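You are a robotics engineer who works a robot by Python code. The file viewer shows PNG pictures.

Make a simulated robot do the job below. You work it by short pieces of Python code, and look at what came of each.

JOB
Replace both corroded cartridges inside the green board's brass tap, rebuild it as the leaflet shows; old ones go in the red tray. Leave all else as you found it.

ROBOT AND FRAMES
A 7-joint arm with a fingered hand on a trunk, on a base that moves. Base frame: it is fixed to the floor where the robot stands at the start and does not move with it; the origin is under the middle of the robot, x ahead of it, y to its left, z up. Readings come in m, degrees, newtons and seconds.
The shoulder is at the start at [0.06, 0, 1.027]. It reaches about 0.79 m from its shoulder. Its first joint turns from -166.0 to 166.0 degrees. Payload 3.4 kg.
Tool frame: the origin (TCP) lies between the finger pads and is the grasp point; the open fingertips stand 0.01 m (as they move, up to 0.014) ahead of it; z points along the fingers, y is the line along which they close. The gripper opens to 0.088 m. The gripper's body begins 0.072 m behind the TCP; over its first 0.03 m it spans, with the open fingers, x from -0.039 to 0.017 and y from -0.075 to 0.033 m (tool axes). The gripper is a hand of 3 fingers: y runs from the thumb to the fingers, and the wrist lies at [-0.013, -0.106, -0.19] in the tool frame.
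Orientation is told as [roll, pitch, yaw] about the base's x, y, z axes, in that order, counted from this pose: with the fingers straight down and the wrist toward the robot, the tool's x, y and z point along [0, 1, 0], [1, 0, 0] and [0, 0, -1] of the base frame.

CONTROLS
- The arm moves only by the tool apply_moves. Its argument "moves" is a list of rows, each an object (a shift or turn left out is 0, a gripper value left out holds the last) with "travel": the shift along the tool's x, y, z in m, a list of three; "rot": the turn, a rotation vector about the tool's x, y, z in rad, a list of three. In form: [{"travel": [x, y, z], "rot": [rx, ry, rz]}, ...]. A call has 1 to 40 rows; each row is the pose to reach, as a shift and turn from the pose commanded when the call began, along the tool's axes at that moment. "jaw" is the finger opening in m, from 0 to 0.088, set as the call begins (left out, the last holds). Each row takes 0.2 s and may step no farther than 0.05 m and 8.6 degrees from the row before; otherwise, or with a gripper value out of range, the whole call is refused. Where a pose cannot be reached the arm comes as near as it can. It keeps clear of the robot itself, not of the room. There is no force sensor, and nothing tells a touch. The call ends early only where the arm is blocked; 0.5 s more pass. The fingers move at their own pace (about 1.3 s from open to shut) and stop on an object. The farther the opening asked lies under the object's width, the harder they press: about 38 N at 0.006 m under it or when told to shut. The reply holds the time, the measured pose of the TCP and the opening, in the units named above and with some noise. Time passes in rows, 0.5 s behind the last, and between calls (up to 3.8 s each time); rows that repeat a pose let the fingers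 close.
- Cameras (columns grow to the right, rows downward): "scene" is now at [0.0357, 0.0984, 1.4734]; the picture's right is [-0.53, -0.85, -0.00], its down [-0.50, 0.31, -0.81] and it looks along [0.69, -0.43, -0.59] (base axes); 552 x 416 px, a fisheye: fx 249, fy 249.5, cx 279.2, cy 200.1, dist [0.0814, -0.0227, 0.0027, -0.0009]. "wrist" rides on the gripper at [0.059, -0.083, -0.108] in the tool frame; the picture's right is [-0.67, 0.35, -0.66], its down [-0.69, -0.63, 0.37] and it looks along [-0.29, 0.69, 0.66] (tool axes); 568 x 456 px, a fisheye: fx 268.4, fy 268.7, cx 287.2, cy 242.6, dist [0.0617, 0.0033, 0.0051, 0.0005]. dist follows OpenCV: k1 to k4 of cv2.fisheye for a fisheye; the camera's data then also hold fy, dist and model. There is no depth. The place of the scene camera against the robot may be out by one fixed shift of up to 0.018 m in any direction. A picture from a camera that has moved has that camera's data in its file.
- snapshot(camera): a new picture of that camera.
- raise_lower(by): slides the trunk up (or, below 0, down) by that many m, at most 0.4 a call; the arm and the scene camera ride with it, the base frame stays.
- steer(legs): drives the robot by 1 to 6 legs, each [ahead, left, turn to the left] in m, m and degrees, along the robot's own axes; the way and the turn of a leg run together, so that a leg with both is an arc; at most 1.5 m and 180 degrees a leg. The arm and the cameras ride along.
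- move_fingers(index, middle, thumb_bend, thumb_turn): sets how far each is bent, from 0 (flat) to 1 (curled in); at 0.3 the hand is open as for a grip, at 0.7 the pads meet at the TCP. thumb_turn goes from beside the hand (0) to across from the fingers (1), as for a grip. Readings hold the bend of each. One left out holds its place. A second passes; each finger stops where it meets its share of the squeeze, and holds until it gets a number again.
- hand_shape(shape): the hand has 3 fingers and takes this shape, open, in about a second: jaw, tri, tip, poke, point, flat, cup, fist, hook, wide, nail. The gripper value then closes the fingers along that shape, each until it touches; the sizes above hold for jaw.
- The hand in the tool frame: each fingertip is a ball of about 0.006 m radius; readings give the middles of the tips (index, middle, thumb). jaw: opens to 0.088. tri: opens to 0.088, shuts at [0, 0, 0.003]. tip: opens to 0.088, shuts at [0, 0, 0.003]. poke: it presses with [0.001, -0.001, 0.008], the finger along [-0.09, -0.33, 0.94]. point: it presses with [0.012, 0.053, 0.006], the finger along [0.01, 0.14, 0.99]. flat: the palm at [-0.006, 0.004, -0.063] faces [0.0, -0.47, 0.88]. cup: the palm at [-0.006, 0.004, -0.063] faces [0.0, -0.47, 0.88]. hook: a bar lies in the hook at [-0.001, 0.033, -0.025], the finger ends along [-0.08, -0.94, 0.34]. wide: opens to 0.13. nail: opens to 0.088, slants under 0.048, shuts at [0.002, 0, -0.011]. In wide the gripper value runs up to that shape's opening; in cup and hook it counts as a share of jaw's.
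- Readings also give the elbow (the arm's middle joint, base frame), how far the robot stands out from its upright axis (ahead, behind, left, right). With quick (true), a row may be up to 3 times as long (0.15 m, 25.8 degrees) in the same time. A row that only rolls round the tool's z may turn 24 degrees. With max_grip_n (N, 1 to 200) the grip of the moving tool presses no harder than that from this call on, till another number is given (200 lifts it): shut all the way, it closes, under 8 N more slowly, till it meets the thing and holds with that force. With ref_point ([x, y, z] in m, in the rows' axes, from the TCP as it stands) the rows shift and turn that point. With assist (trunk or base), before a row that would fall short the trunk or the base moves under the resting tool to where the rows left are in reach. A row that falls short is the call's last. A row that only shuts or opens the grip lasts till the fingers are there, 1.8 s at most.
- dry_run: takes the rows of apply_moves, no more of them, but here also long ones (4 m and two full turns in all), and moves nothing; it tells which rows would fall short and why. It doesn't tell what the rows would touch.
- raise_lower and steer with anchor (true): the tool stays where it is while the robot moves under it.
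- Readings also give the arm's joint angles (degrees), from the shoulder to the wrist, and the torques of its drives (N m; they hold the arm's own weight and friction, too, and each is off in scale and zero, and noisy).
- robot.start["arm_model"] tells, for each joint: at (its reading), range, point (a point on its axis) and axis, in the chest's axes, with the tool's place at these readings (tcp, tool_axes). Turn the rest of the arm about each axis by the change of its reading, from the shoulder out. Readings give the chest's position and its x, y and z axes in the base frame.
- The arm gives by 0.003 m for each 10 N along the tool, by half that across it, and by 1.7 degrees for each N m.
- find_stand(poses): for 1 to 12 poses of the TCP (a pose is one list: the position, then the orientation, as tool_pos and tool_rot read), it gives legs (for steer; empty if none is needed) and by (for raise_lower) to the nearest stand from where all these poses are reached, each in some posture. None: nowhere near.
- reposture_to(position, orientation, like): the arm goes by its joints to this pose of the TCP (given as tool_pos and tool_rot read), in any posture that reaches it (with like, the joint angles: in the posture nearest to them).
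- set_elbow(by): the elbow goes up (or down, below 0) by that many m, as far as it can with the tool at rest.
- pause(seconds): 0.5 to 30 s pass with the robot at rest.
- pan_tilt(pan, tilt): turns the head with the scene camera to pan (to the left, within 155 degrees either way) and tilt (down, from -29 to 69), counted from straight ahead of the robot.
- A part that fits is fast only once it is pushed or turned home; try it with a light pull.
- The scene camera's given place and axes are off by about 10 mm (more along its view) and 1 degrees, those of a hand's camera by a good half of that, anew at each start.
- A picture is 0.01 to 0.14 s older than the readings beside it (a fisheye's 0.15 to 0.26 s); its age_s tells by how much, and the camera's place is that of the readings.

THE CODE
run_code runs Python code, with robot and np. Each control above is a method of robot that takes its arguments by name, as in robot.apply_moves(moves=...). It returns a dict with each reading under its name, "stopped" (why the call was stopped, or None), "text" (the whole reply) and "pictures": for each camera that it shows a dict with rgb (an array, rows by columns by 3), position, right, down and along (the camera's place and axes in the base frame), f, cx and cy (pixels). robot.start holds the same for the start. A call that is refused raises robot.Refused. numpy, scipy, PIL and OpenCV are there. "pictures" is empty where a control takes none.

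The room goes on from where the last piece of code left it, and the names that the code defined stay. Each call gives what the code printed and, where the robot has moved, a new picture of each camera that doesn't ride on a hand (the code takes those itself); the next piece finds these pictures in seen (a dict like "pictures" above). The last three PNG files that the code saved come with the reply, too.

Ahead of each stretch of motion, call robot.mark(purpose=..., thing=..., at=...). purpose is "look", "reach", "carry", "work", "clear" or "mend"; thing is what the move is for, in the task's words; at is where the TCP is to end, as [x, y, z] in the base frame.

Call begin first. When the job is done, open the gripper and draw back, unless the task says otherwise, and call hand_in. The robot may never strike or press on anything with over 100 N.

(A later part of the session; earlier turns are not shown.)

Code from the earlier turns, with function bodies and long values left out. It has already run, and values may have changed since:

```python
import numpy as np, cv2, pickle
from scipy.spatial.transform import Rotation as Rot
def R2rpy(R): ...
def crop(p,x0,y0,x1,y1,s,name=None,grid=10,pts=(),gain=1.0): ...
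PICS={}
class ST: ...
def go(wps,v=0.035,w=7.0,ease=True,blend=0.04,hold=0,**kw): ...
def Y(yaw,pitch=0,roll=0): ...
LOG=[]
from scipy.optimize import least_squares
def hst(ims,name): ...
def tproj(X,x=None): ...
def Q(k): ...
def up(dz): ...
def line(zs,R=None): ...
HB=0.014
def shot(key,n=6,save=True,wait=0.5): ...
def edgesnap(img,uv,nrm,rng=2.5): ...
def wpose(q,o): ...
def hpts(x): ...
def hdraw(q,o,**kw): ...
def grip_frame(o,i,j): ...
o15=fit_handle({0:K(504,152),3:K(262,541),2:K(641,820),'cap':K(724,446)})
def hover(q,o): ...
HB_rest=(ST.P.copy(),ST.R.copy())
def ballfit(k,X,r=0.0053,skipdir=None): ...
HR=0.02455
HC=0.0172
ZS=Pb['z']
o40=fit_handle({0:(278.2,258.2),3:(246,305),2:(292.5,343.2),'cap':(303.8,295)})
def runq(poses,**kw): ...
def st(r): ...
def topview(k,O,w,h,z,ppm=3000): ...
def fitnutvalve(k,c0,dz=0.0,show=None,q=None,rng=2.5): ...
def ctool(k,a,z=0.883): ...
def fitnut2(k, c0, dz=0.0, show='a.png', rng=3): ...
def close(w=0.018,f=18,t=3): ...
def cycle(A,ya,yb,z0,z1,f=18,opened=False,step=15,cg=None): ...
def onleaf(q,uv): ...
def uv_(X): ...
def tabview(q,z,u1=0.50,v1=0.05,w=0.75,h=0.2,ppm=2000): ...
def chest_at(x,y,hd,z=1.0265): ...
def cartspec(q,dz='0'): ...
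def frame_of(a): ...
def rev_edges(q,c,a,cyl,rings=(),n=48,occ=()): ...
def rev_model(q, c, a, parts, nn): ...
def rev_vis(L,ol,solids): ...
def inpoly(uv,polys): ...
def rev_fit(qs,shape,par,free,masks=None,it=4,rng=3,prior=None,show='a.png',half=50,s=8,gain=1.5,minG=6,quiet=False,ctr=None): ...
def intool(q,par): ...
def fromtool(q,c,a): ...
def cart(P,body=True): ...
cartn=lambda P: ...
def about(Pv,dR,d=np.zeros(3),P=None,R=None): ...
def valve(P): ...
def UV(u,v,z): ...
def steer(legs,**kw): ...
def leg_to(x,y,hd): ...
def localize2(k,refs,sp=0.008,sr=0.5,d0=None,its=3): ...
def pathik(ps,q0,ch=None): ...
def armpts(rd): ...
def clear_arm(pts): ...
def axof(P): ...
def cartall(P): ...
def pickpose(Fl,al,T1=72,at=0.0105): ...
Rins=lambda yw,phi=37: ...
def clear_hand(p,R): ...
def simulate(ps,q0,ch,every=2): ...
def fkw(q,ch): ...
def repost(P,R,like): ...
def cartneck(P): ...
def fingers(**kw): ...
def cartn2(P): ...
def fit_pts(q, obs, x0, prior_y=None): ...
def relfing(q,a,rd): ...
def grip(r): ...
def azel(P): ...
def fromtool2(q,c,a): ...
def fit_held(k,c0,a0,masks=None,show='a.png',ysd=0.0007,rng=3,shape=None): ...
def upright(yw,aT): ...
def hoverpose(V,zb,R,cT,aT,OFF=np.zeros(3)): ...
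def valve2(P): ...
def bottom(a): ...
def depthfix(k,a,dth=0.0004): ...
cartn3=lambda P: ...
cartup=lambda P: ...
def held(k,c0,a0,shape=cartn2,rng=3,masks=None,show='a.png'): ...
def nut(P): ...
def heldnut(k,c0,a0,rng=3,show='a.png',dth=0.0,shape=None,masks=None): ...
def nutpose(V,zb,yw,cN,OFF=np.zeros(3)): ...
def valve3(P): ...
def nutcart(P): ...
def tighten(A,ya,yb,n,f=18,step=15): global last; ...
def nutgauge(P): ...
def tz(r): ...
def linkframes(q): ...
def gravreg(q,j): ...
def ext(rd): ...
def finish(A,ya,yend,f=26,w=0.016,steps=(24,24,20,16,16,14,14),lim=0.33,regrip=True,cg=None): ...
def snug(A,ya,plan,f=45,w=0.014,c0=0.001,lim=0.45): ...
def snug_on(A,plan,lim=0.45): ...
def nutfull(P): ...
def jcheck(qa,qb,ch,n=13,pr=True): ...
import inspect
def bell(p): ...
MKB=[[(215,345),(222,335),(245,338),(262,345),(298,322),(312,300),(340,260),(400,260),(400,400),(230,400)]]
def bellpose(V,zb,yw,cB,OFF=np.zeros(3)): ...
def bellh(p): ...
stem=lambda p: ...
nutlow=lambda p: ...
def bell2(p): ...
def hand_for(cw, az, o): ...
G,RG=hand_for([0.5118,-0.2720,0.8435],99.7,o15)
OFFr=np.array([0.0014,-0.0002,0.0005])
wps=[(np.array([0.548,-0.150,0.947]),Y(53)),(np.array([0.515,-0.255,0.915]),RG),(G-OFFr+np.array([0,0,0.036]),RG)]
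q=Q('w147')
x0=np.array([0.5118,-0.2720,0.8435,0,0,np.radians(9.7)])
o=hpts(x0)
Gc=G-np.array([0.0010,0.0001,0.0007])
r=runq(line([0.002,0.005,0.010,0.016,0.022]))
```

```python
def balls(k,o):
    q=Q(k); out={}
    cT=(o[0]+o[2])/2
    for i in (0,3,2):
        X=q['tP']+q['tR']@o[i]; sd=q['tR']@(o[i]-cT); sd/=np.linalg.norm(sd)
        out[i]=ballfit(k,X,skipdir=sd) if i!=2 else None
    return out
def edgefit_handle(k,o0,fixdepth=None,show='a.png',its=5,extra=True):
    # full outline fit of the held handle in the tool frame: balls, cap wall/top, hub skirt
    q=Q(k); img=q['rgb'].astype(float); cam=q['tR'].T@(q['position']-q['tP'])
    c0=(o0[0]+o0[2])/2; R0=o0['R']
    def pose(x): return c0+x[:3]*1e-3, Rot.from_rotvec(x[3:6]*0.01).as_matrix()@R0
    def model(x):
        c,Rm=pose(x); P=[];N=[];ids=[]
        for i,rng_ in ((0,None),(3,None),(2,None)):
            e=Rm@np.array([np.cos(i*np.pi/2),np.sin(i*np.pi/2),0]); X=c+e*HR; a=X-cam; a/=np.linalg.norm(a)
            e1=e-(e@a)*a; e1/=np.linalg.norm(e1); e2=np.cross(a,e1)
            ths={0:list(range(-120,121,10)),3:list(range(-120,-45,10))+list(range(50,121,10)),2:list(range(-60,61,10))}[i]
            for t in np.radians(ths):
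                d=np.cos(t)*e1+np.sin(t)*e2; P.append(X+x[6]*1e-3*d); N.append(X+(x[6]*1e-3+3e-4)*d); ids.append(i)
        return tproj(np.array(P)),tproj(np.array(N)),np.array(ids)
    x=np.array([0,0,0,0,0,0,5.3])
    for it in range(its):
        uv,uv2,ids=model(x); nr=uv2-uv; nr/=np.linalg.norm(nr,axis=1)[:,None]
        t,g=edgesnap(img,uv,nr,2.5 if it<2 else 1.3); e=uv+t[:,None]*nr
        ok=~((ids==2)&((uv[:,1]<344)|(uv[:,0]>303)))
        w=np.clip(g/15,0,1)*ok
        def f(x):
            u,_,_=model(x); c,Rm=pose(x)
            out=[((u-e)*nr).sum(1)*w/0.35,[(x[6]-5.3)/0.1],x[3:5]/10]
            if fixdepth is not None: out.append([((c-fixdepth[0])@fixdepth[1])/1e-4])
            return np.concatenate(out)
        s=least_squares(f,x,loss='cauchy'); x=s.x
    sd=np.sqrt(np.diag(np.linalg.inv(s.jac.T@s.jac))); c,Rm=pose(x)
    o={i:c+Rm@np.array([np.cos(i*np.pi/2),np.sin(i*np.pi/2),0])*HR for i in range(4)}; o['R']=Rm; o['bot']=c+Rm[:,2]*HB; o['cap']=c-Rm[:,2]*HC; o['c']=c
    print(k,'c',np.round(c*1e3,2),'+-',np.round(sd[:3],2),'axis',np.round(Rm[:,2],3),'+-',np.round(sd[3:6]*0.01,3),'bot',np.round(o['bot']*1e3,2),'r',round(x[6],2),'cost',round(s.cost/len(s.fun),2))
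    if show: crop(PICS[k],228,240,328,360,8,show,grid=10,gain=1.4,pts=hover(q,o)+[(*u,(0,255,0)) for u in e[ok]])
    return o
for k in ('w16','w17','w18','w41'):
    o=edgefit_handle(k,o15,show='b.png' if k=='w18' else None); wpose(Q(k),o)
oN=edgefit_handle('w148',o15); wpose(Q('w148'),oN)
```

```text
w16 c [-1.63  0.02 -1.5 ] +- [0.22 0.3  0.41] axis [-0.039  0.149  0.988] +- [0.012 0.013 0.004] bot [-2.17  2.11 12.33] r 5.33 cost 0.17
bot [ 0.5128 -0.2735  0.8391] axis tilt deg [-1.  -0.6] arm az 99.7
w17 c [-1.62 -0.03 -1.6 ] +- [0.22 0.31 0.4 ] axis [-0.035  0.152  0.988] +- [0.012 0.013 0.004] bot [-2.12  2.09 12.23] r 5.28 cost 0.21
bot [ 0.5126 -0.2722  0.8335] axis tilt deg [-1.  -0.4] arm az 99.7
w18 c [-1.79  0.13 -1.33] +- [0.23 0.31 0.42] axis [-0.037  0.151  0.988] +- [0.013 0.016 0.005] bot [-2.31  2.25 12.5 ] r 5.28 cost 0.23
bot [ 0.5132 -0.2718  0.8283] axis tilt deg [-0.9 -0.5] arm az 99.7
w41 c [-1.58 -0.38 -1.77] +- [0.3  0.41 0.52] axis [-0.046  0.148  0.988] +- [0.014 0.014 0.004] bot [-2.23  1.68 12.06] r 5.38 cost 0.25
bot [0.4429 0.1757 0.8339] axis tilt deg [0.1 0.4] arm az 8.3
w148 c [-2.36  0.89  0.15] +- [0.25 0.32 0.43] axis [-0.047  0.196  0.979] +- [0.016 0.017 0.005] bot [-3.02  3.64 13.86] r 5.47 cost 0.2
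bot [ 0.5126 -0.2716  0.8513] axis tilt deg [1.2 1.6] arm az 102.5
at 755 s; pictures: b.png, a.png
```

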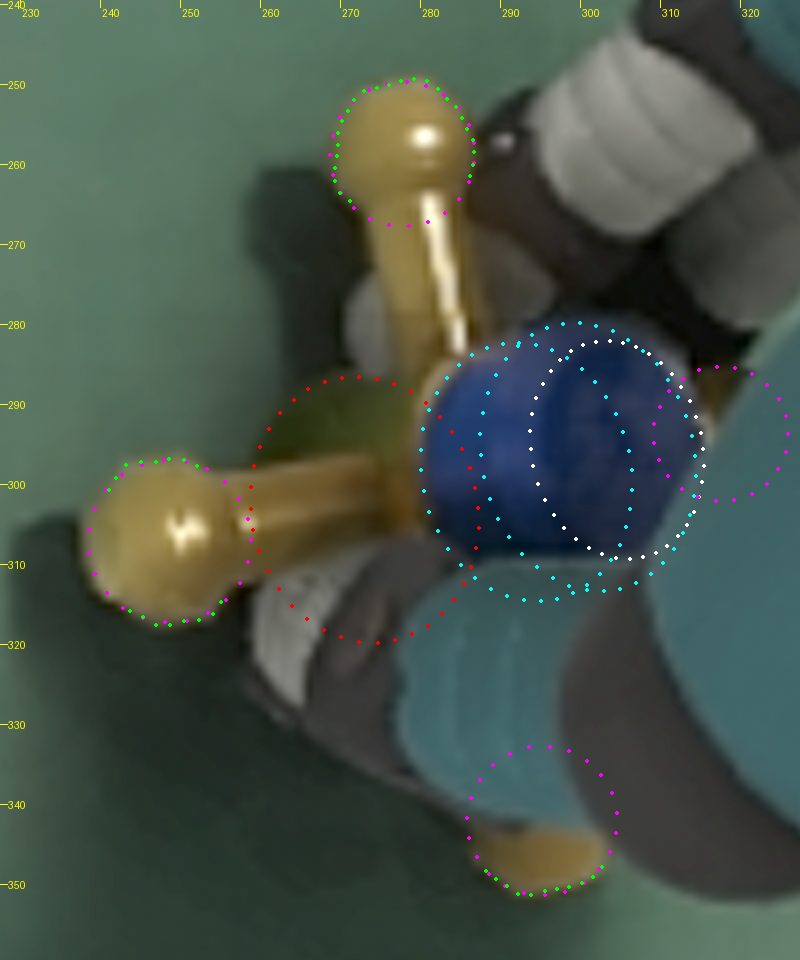

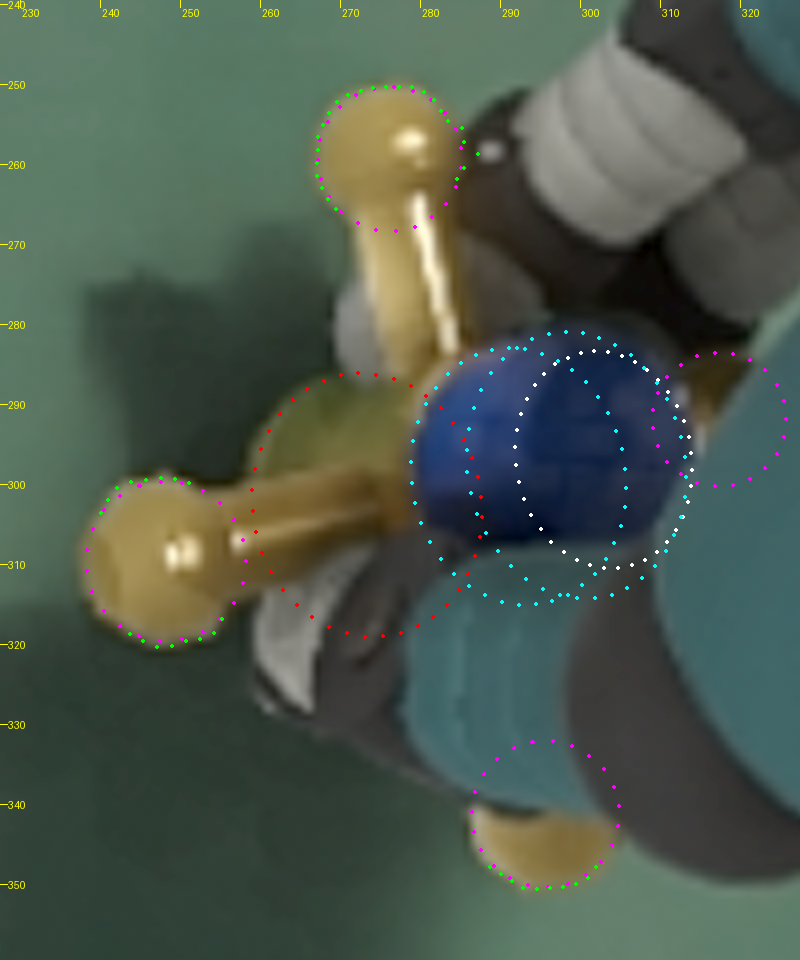

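```python
def corr(o,dep):
    q=Q('w148'); cam=q['tR'].T@(q['position']-q['tP']); a=o['c']-cam; a/=np.linalg.norm(a)
    return {k:(v-dep*a if k!='R' else v) for k,v in o.items()}
oC=corr(oN,0.0013); print(np.round(oC['c']*1e3,1),np.round(oC['bot']*1e3,1))
AZ=10.6
Pt,Rt=hand_for([0.5555,-0.1307,0.9235+HB],AZ+90,oC); print(Pt,R2rpy(Rt),clear_hand(Pt,Rt),clear_hand(Pt-[0,0,0.02],Rt))
Pt=Pt-np.array([0.0013,0.0,0.0])
wps=[(np.array([0.513,-0.262,0.925]),ST.R),(np.array([0.545,-0.165,0.955]),Rt),(Pt,Rt)]
r=go(wps,v=0.026); print(st(r),grip(r))
p=shot('w149'); localize2('w149',['w6','w2']); q=Q('w149')
o=edgefit_handle('w149',oN); oC=corr(o,0.0013); wpose(q,oC)
```

```text
[-1.8  0.2 -0.8] [-2.5  2.9 12.9]
[ 0.55384989 -0.12977845  0.93684416] [ 2.73539457 11.31518643 51.3262135 ] (np.float64(0.060166877792236714), np.float64(0.12873720714003023)) (np.float64(0.060260700685669376), np.float64(0.10873720714003021))
t 757.4 stop None pos [0.5514, -0.1288, 0.9365] rot [2.6, 11.1, 51.4] err mm [-1.1  1.  -0.3] deg [ 0.1 -0.2  0.1] grip 0.0115
   q [58.4, 9.8, 34.5, 114.0, 24.5, 52.3, -80.6] tq [0.01, -5.65, 0.95, -4.71, 0.41, -0.05, -0.04] trunk 1.026
t 757.4 err [-1.1  1.  -0.3] yaw 51.4 grip 0.0115 q [58, 10, 34, 114, 24, 52, -81] t 757.4 grip 0.0115 [0.64, 0.64, 0.65, 1.0] [[6.2, 12.1, 3.9], [-8.6, 12.4, 3.6], [0.5, -13.3, 2.5]]
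w149 read-cmd [-0.6  0.6 -0.5] [ 0.15 -0.29  0.07] tips [[0.0062, 0.0121, 0.0039], [-0.0086, 0.0124, 0.0036], [0.0005, -0.0133, 0.0025]] grip 0.0116
w149 n [50, 50] d [ 1.6 -0.5 -0. ] [ 0.01 -0.   -0.05] off [ 0.9  0.1 -0.5] rms 0.13
w149 c [-2.3   0.81  0.12] +- [0.33 0.42 0.54] axis [-0.078  0.213  0.974] +- [0.021 0.02  0.005] bot [-3.39  3.79 13.76] r 5.41 cost 0.24
bot [ 0.5556 -0.1307  0.923 ] axis tilt deg [ 2.3 -0.2] arm az 99.9
at 758 s; pictures: scene, w.png, a.png
```

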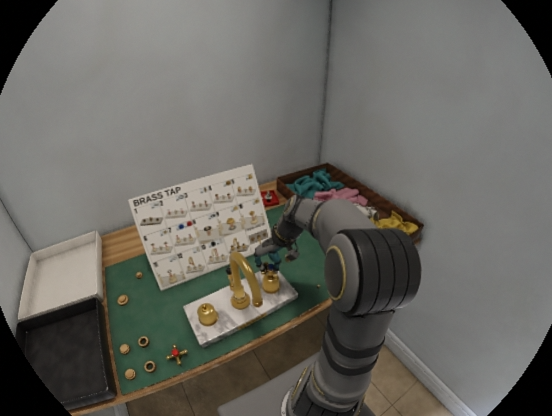

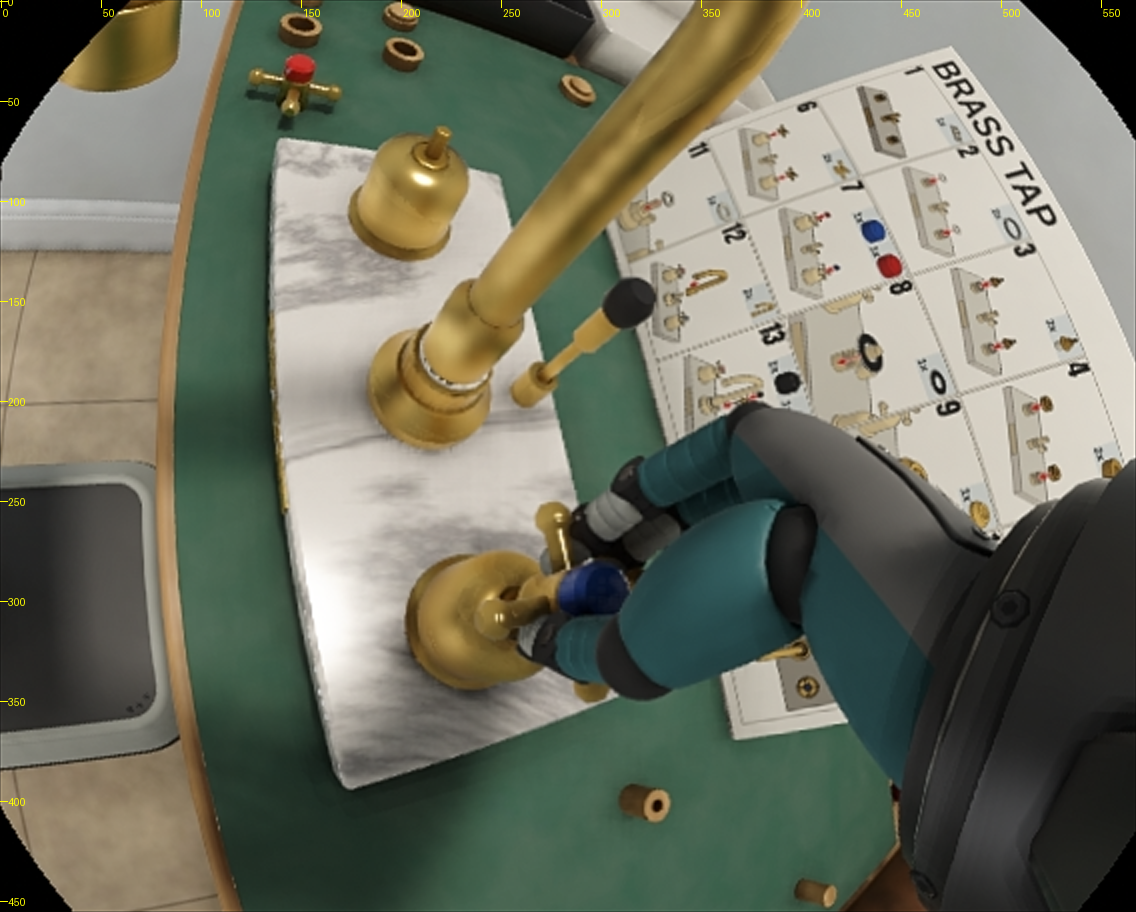

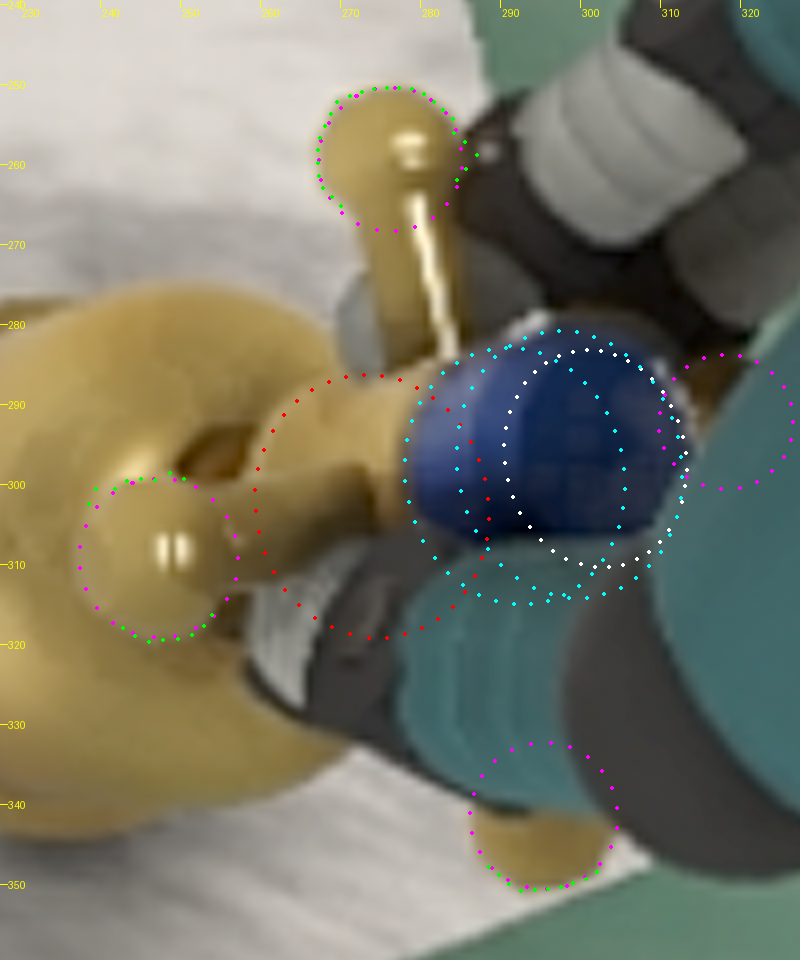

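```python
q=Q('w149'); oC=corr(oN,0.0013); wpose(q,oC)
def bell3(p):
    return ([('c',0.0279,0.0,-85,85),('c',0.0279,0.003,60,125),('c',0.0279,0.003,-125,-60),('s',0.024,0.010,0.031),('c',0.0095,0.0462)],[(0.0237,0.004,0.033)])
mkh=[[(236,297),(257,298),(258,288),(266,284),(266,240),(340,240),(340,360),(272,335),(257,322),(236,322)]]
b=rev_fit([q],bell3,dict(x=0.5555,y=-0.1307,z=ZS),['x','y'],masks=[mkh],show='a.png',half=55,s=8,it=6,rng=1.5)
for k in ('w146','w147','w148'):
    qq=Q(k); b_=rev_fit([qq],bell3,dict(x=0.5555,y=-0.1307,z=ZS),['x','y'],masks=[MKB if k=='w146' else []],show=None,it=6,rng=1.5)
stemf=lambda p:([('s',0.0038,0.050,0.061),('c',0.0036,0.0622,90,270),('c',0.0088,0.047,-80,80)],[])
s_=rev_fit([Q('w146'),Q('w147'),Q('w148')],stemf,dict(x=0.5555,y=-0.1307,z=ZS),['x','y','z'],show='b.png',half=22,s=10,it=6,rng=1.5)
```

```text
bot [ 0.5552 -0.1306  0.923 ] axis tilt deg [0.3 0.2] arm az 100.6
{'x': '0.5561+-0.07', 'y': '-0.1309+-0.04'} n 100 cost 0.79
{'x': '0.5561+-0.05', 'y': '-0.1309+-0.05'} n 110 cost 0.92
{'x': '0.5560+-0.06', 'y': '-0.1308+-0.06'} n 143 cost 1.02
{'x': '0.5560+-0.06', 'y': '-0.1308+-0.07'} n 143 cost 1.15
{'x': '0.5560+-0.08', 'y': '-0.1306+-0.08', 'z': '0.8564+-0.09'} n 102 cost 1.05
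at 758 s; pictures: a.png, b.png
```

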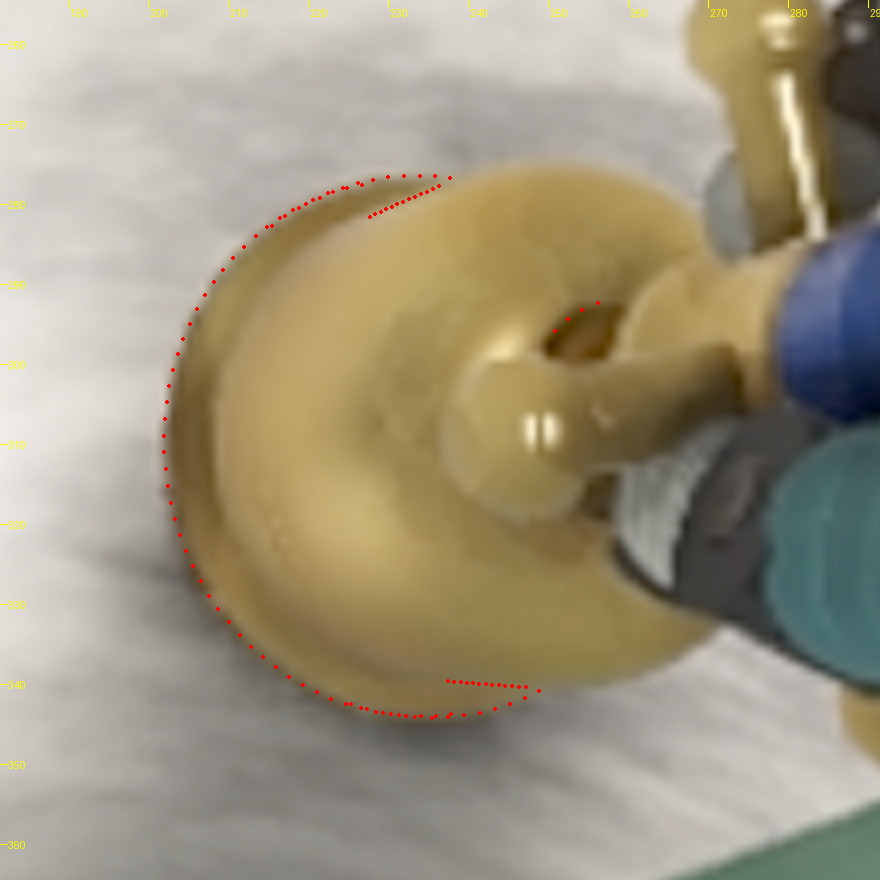

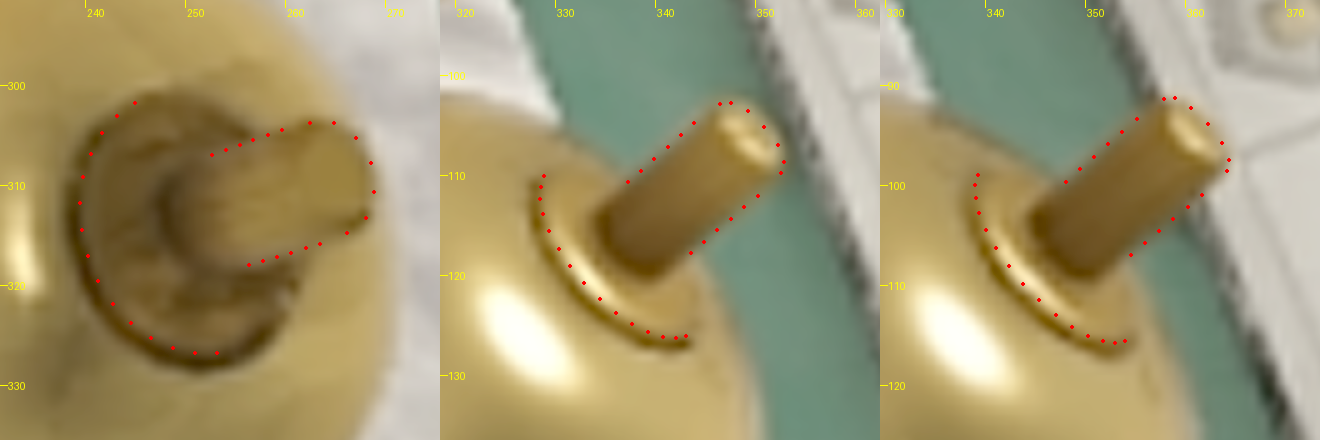

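```python
P0=ST.P.copy(); d=np.array([0.0005,-0.0001,0])
ps=[(P0+d+np.array([0,0,-dz]),ST.R) for dz in [0.001,0.003,0.005,0.0065,0.0078]]
r=runq(ps); print(st(r),grip(r),ext(r))
p=shot('w150',save=False); localize2('w150',['w6','w2']); q=Q('w150'); print(ext(ST.r))
wpose(q,oC)
hst([crop(PICS[k],228,240,328,360,7,grid=10,gain=1.4) for k in ['w150','w149']],'a.png')
```

```text
t 759.1 err [ 0.1 -0.1  1.4] yaw 51.4 grip 0.0117 q [58, 11, 34, 114, 24, 51, -81] t 759.1 grip 0.0117 [0.64, 0.64, 0.64, 1.0] [[6.2, 12.1, 3.9], [-8.6, 12.4, 3.6], [0.5, -13.3, 2.5]] [ 0.09  0.21  1.66 -0.01  0.   -0.04]
w150 read-cmd [0.1 0.1 0.6] [ 0.16 -0.25  0.09] tips [[0.0062, 0.0121, 0.0039], [-0.0086, 0.0124, 0.0036], [0.0005, -0.0133, 0.0025]] grip 0.0117
w150 n [48, 50] d [ 1.5 -0.1  0.3] [ 0.02 -0.04 -0.04] off [1.6 0.  0.9] rms 0.1
[ 0.8   0.84  0.41 -0.01  0.    0.  ]
bot [ 0.5564 -0.1307  0.9166] axis tilt deg [0.3 0.2] arm az 100.7
at 760 s; pictures: scene, a.png
```

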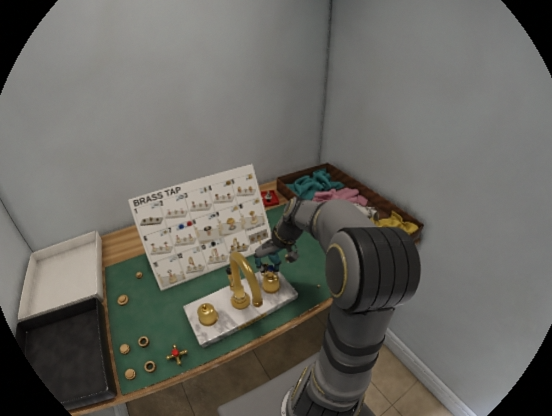

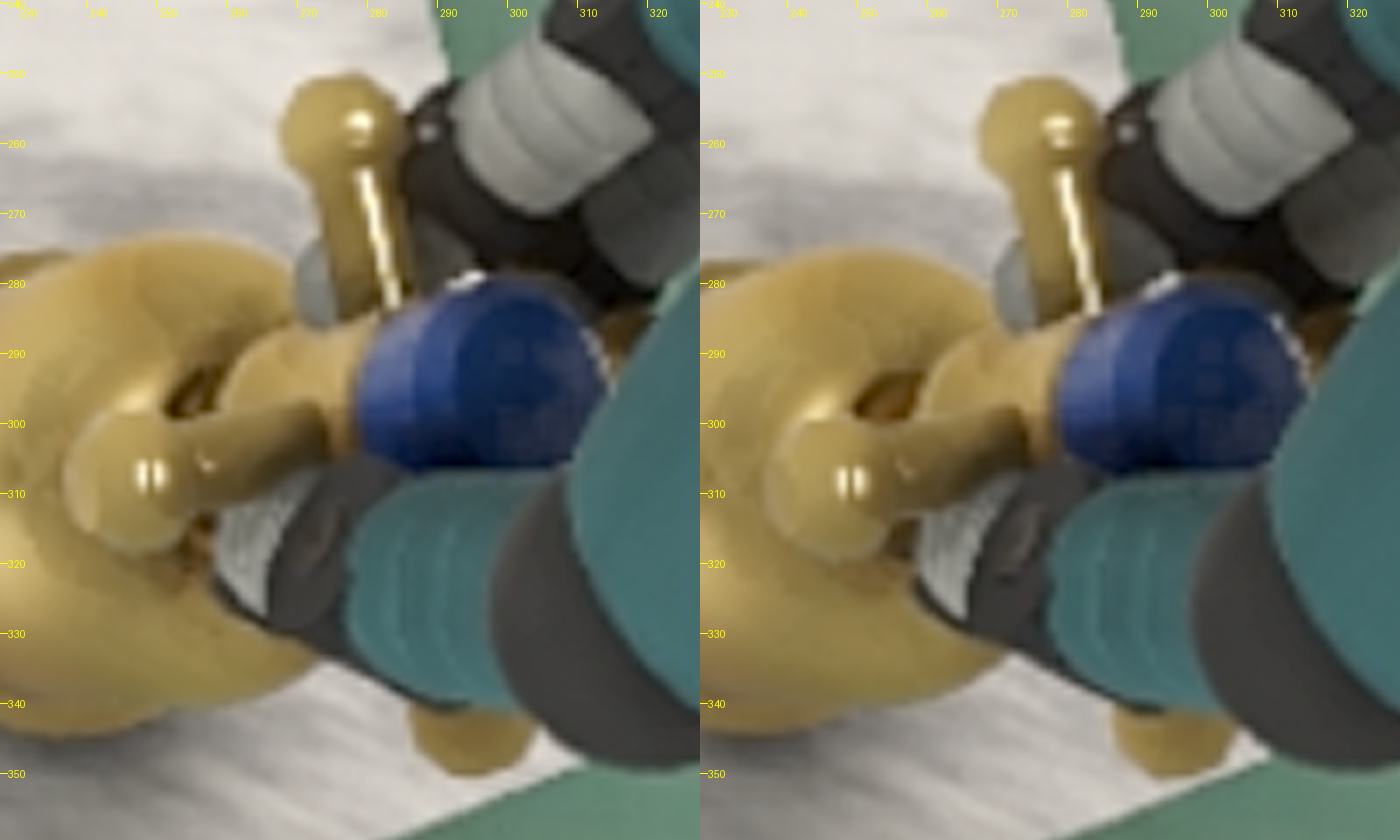

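```python
P0=ST.P.copy(); d=np.array([-0.0002,0.0,0])
r=runq([(P0+d+np.array([0,0,-dz]),ST.R) for dz in [0.0015,0.0035,0.005]]); E=ext(r); print(st(r),grip(r),E)
if E[2]<5:
    r=runq(line([-0.002,-0.004,-0.0058,-0.0068])); E=ext(r); print(st(r),grip(r),E)
p=shot('w151',save=False); localize2('w151',['w6','w2']); q=Q('w151'); print(ext(ST.r))
wpose(q,oC)
o=edgefit_handle('w151',oN,show=None); wpose(q,corr(o,0.0013))
hst([crop(PICS[k],228,240,328,360,7,grid=10,gain=1.4) for k in ['w151','w150']],'a.png')
```

```text
t 760.5 err [1.4 1.5 0.6] yaw 51.4 grip 0.0117 q [58, 11, 34, 115, 24, 50, -81] t 760.5 grip 0.0117 [0.64, 0.64, 0.64, 1.0] [[6.2, 12.1, 3.9], [-8.6, 12.4, 3.6], [0.8, -13.2, 3.4]] [ 0.82  0.06  1.18 -0.01  0.   -0.03]
t 761.6 err [-1.   0.3  0.8] yaw 51.4 grip 0.0119 q [58, 12, 34, 115, 24, 49, -82] t 761.6 grip 0.0119 [0.64, 0.64, 0.65, 1.0] [[6.2, 12.1, 3.9], [-8.6, 12.4, 3.6], [-0.1, -13.6, 2.1]] [ 2.26  1.86  0.08 -0.02  0.02 -0.02]
w151 read-cmd [ 0.4 -0.3  1. ] [ 0.16 -0.3   0.08] tips [[0.0062, 0.0121, 0.0039], [-0.0086, 0.0124, 0.0036], [-0.0001, -0.0136, 0.0021]] grip 0.0119
w151 n [50, 52] d [ 1.4  0.5 -0.3] [ 0.03 -0.01 -0.08] off [1.8 0.2 0.6] rms 0.15
[ 2.59  1.72  0.22  0.01 -0.   -0.01]
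bot [ 0.5564 -0.1306  0.9045] axis tilt deg [0.3 0.2] arm az 100.6
w151 c [-1.92  1.   -0.65] +- [0.29 0.38 0.49] axis [-0.088  0.194  0.977] +- [0.018 0.018 0.005] bot [-3.16  3.72 13.03] r 5.33 cost 0.24
bot [ 0.5567 -0.1305  0.9053] axis tilt deg [ 2.1 -1.4] arm az 98.8
at 762 s; pictures: scene, a.png
```

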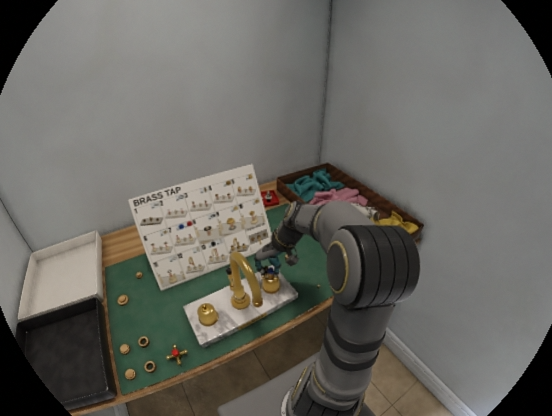

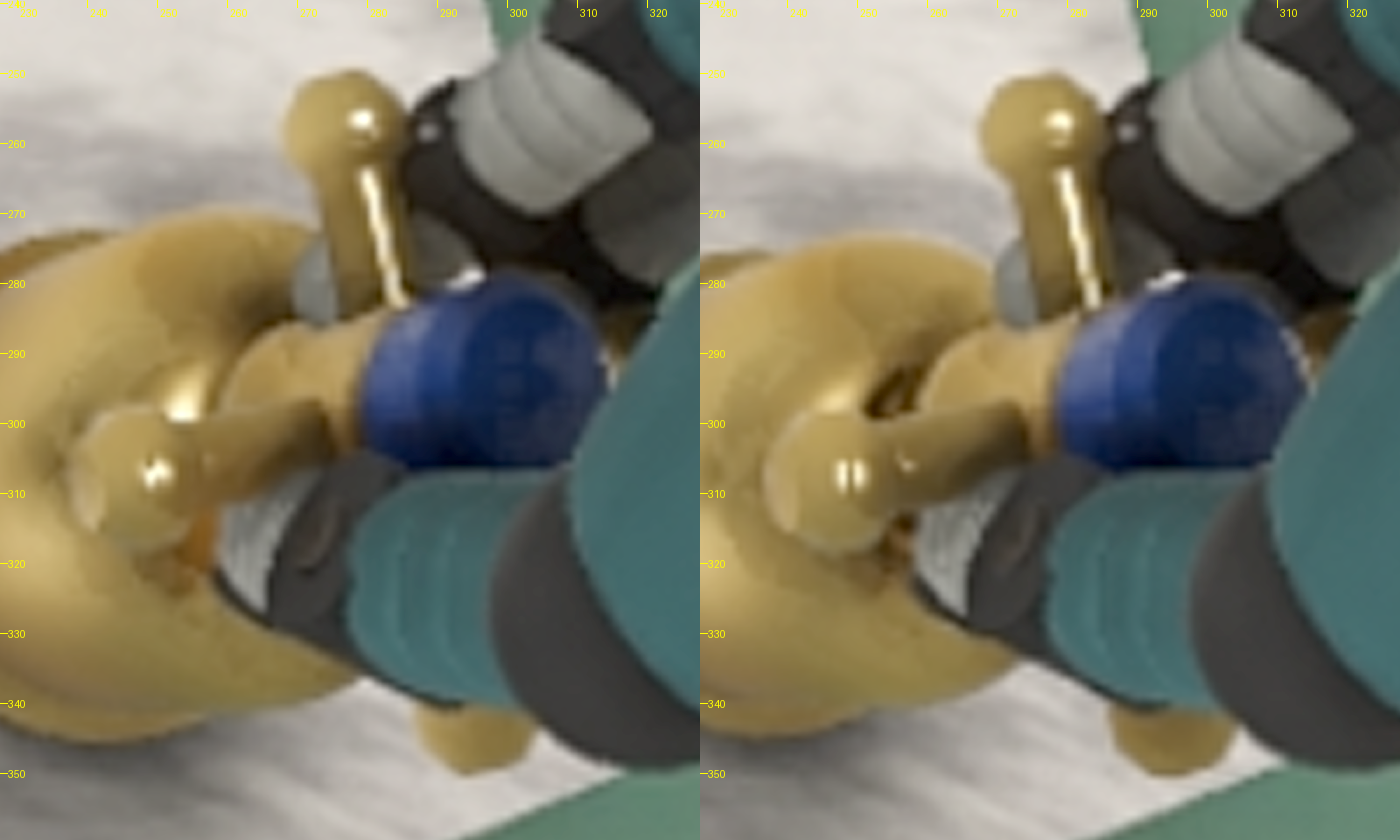

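```python
robot.mark(purpose='work',thing='right cross handle with blue cap',at=[ST.P[0],ST.P[1],0.914])
dR=Rot.from_euler('z',0.8,degrees=True).as_matrix(); Pv=np.array([0.5545,-0.1308,0.918])
P1,R1=about(Pv,dR,np.array([0.0003,0.0002,0]))
r=runq([(P1+np.array([0,0,-dz]),R1) for dz in (0.0012,0.0024,0.003)]); E=ext(r); print(st(r),grip(r),E)
if E[2]<6:
    r=runq(line([-0.001,-0.0015])); E=ext(r); print(st(r),grip(r),E)
p=shot('w152',save=False); localize2('w152',['w6','w2']); q=Q('w152'); print(ext(ST.r),q['tP'])
o=edgefit_handle('w152',oN,show=None); wpose(q,corr(o,0.0013))
hst([crop(PICS[k],228,240,328,360,7,grid=10,gain=1.4) for k in ['w152','w151']],'a.png')
```

```text
t 762.9 err [-0.  -0.3  1.5] yaw 52.0 grip 0.0119 q [58, 13, 34, 115, 24, 49, -82] t 762.9 grip 0.0119 [0.64, 0.64, 0.65, 1.0] [[6.2, 12.1, 3.9], [-8.6, 12.4, 3.6], [1.2, -13.2, 1.7]] [ 0.74  2.29  2.22 -0.   -0.01 -0.05]
t 763.6 err [ 1.1 -0.3  2.8] yaw 51.9 grip 0.0119 q [58, 13, 34, 115, 24, 49, -82] t 763.6 grip 0.0119 [0.64, 0.65, 0.64, 1.0] [[6.2, 12.1, 3.9], [-9.4, 12.1, 2.6], [1.2, -13.2, 1.7]] [-0.25  0.99  6.09  0.03 -0.02  0.01]
w152 read-cmd [ 0.9 -0.5  2.8] [ 0.12 -0.21 -0.09] tips [[0.0062, 0.0121, 0.0039], [-0.0094, 0.0121, 0.0026], [0.0012, -0.0132, 0.0017]] grip 0.0119
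w152 n [51, 51] d [1.2 0.4 0.1] [ 0.02 -0.05 -0.06] off [ 2.1 -0.1  2.8] rms 0.1
[-0.63  1.25  5.7   0.01 -0.   -0.02] [ 0.55520613 -0.12979932  0.91558723]
w152 c [-1.97  0.69 -0.98] +- [0.36 0.46 0.6 ] axis [-0.068  0.204  0.977] +- [0.023 0.019 0.005] bot [-2.93  3.55 12.69] r 5.41 cost 0.22
bot [ 0.557  -0.1305  0.9034] axis tilt deg [ 1.5 -0.3] arm az 99.3
at 764 s; pictures: scene, a.png
```

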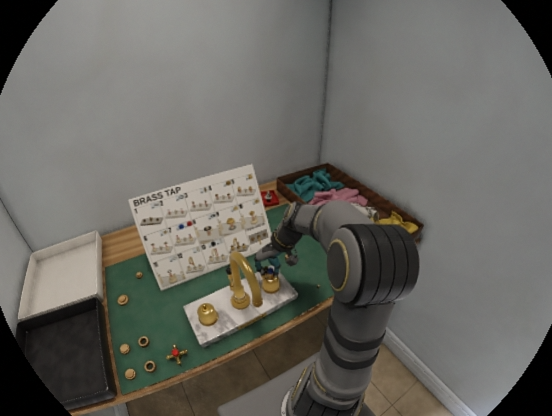

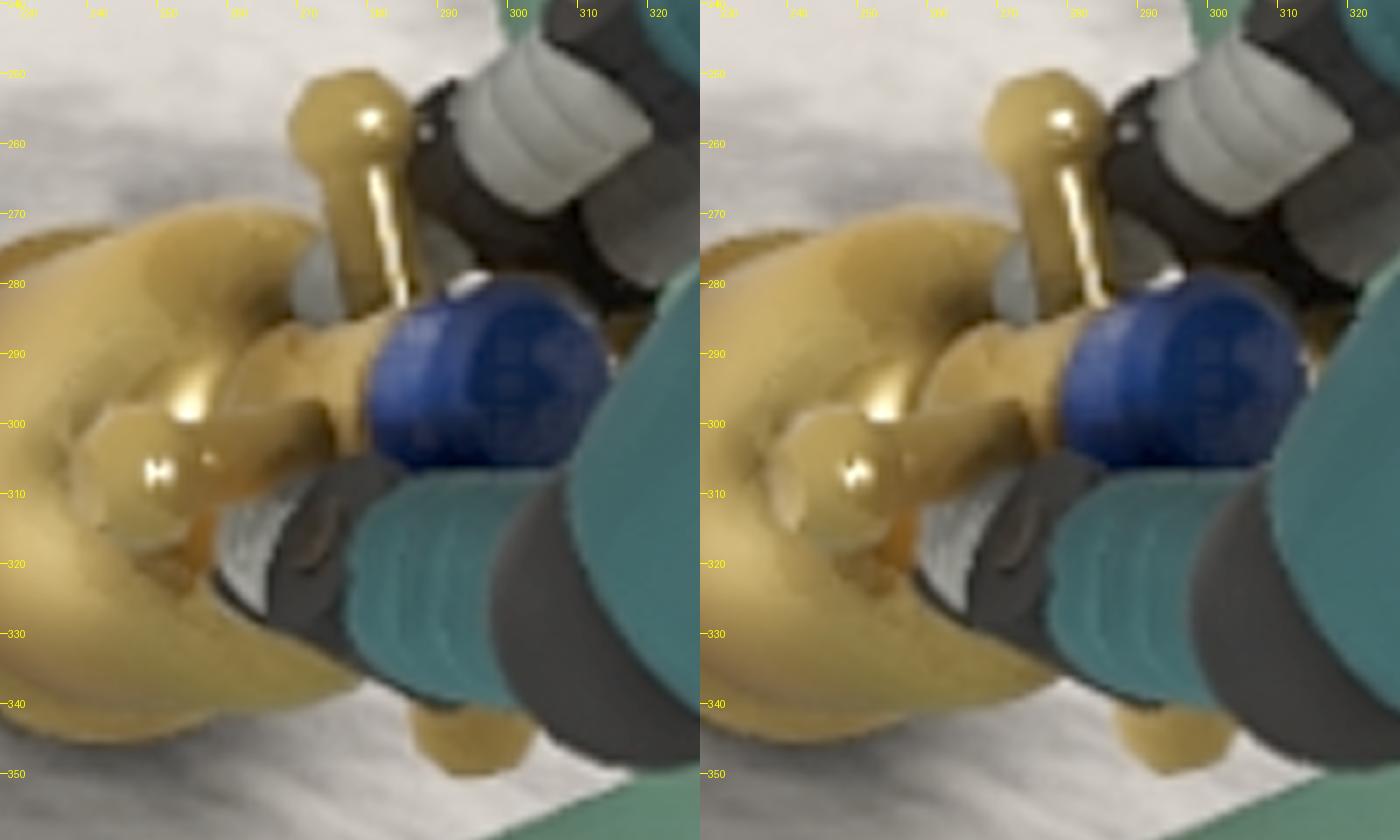

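```python
for i in range(2,9):
    L=LOG[i]; rd=L[2]; print(i,rd['time_s'],np.round(L[0],4),rd['tool_pos'],rd['grip_width'],ext(rd),rd['fingertips'])
hst([crop(PICS[k],215,235,335,355,5,grid=10,gain=1.4) for k in ['w5','w6','w7']],'a.png')
hst([crop(PICS[k],215,235,335,355,5,grid=10,gain=1.4) for k in ['w39','w40','w152']],'b.png')
```

```text
2 9.0 [ 0.5576 -0.1307  0.955 ] [0.5593, -0.1289, 0.9557] 0.0382 [-0.32 -0.04  0.45 -0.01  0.02 -0.01] [[0.0052, 0.0255, 0.0047], [-0.0086, 0.0266, 0.0027], [0.0004, -0.0265, 0.0036]]
3 10.2 [ 0.5564 -0.1306  0.9292] [0.5578, -0.1305, 0.9287] 0.0382 [-0.46  0.02  0.8  -0.03  0.01 -0.02] [[0.0052, 0.0255, 0.0047], [-0.0086, 0.0266, 0.0027], [0.0004, -0.0265, 0.0036]]
4 12.1 [ 0.5564 -0.1306  0.9292] [0.5583, -0.1304, 0.93] 0.0139 [ 1.42  1.37  1.25  0.01  0.   -0.01] [[0.0049, 0.0113, 0.0039], [-0.0087, 0.0148, 0.003], [0.0005, -0.014, 0.0023]]
5 14.3 [ 0.5564 -0.1306  0.9562] [0.5574, -0.1311, 0.9549] 0.0115 [ 0.78  0.21 -1.73  0.02 -0.02  0.01] [[0.0005, 0.0094, 0.0023], [-0.0087, 0.0113, 0.0027], [-0.0008, -0.0119, 0.0019]]
6 17.0 [ 0.5125 -0.2748  0.895 ] [0.5132, -0.2753, 0.8955] 0.0111 [ 0.08  0.4  -0.39 -0.   -0.01 -0.01] [[0.0058, 0.01, 0.0026], [-0.0096, 0.011, 0.0033], [-0.0002, -0.01, 0.002]]
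7 18.8 [ 0.5077 -0.273   0.8693] [0.5089, -0.2735, 0.8701] 0.0109 [-0.19  0.   -0.25 -0.   -0.    0.  ] [[0.0065, 0.0098, 0.0027], [-0.0089, 0.0124, 0.0031], [-0.0002, -0.01, 0.002]]
8 21.0 [ 0.5105 -0.2721  0.8588] [0.5105, -0.2726, 0.8649] 0.0005 [-3.400e+00  7.600e-01  1.805e+01  1.000e-02 -2.000e-02  1.000e-02] [[0.0049, 0.0031, 0.0041], [-0.0102, 0.0069, 0.003], [0.0012, -0.0045, 0.0013]]
at 764 s; pictures: a.png, b.png
```

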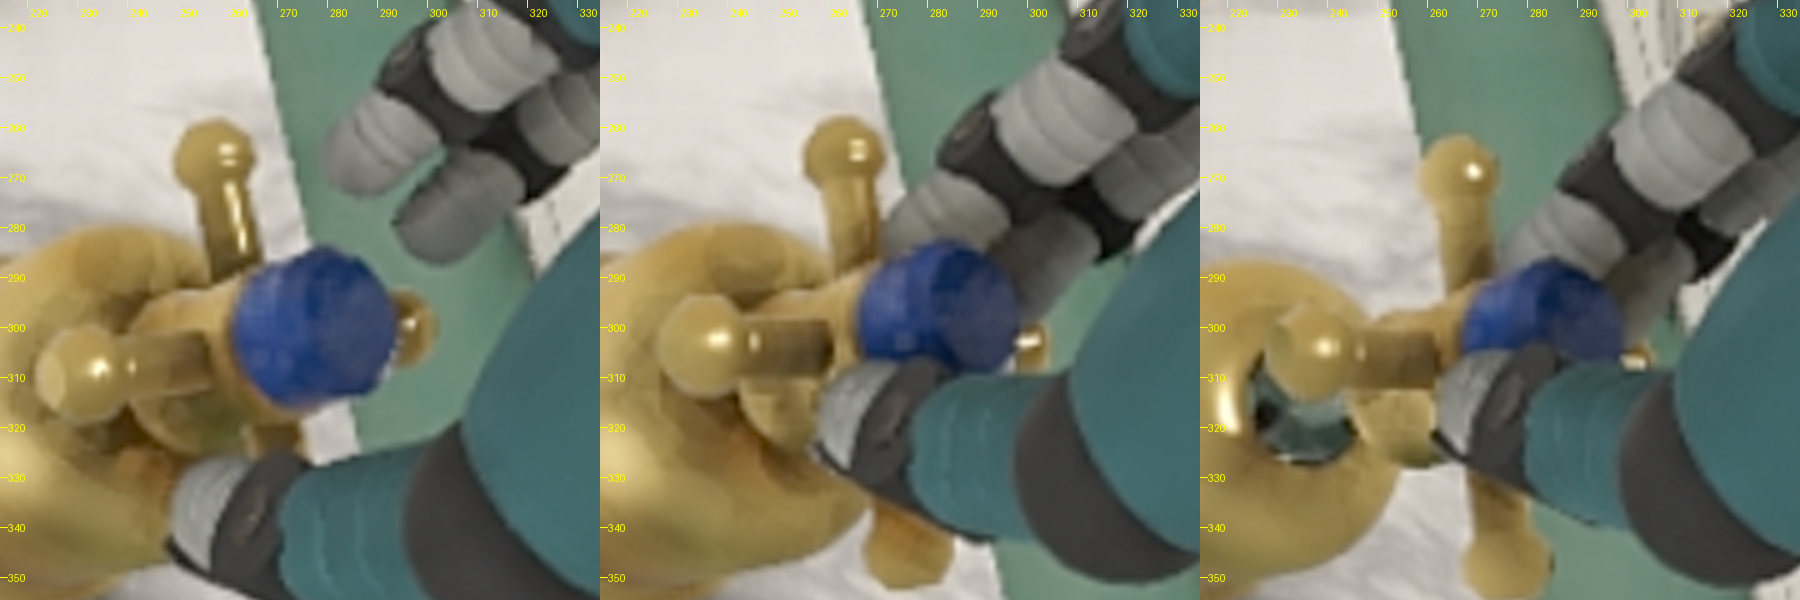

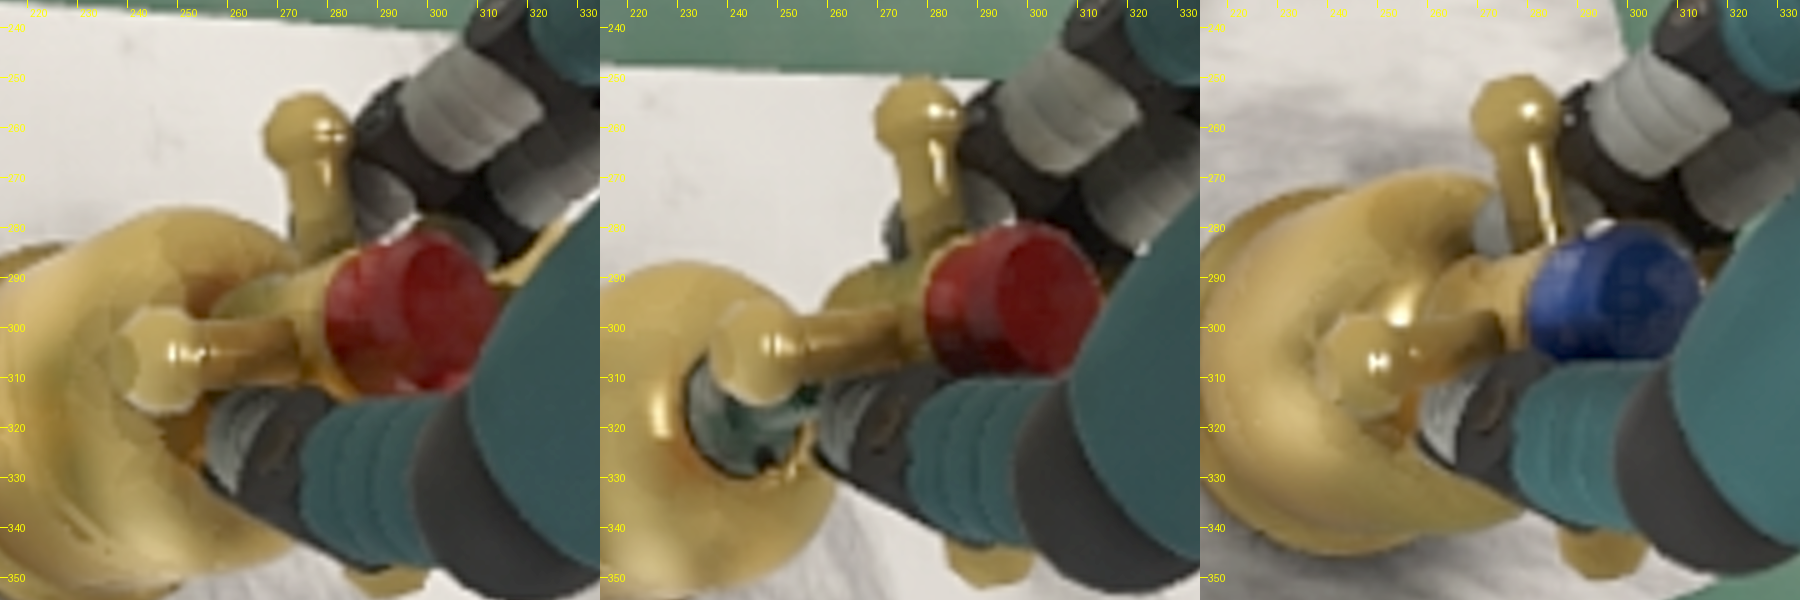

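```python
r=runq(line([-0.0008,-0.0015])); print(st(r),ext(r))
robot.mark(purpose='clear',thing='right cross handle with blue cap',at=[0.5535,-0.1297,0.962])
P0=ST.P.copy(); R=ST.R.copy()
pre=[(np.array([P0[0],P0[1],z]),R) for z in (0.9125,0.9140,0.9155,0.919,0.928,0.942,0.955,0.962)]
r=runq(pre,jaw=0.037); print(st(r),grip(r))
p=shot('w153',save=True); localize2('w153',['w6','w2']); q=Q('w153')
x0=np.array([0.5560,-0.1307,0.9186,0,0,np.radians(10.0)]); o=hpts(x0)
hdraw(q,o).save('a.png')
```

```text
t 764.7 err [1.4 0.2 3.9] yaw 52.0 grip 0.0122 q [58, 13, 34, 115, 24, 49, -82] [-1.14  1.3  11.42  0.06 -0.03  0.  ]
t 766.8 err [-0.3  0.8 -1.2] yaw 52.0 grip 0.0355 q [58, 8, 34, 111, 25, 57, -80] t 766.8 grip 0.0355 [0.53, 0.53, 0.54, 1.0] [[5.0, 25.3, 3.0], [-9.1, 24.9, 4.1], [1.0, -25.2, 2.9]]
w153 read-cmd [0.5 0.3 0. ] [ 0.1  -0.26 -0.08] tips [[0.005, 0.0253, 0.003], [-0.0091, 0.0249, 0.0041], [0.001, -0.0252, 0.0029]] grip 0.0355
w153 n [53, 50] d [ 1.7 -0.8 -0.1] [ 0.01 -0.02 -0.05] off [ 2.2 -0.6 -0. ] rms 0.11
at 767 s; pictures: scene, w.png, a.png
```

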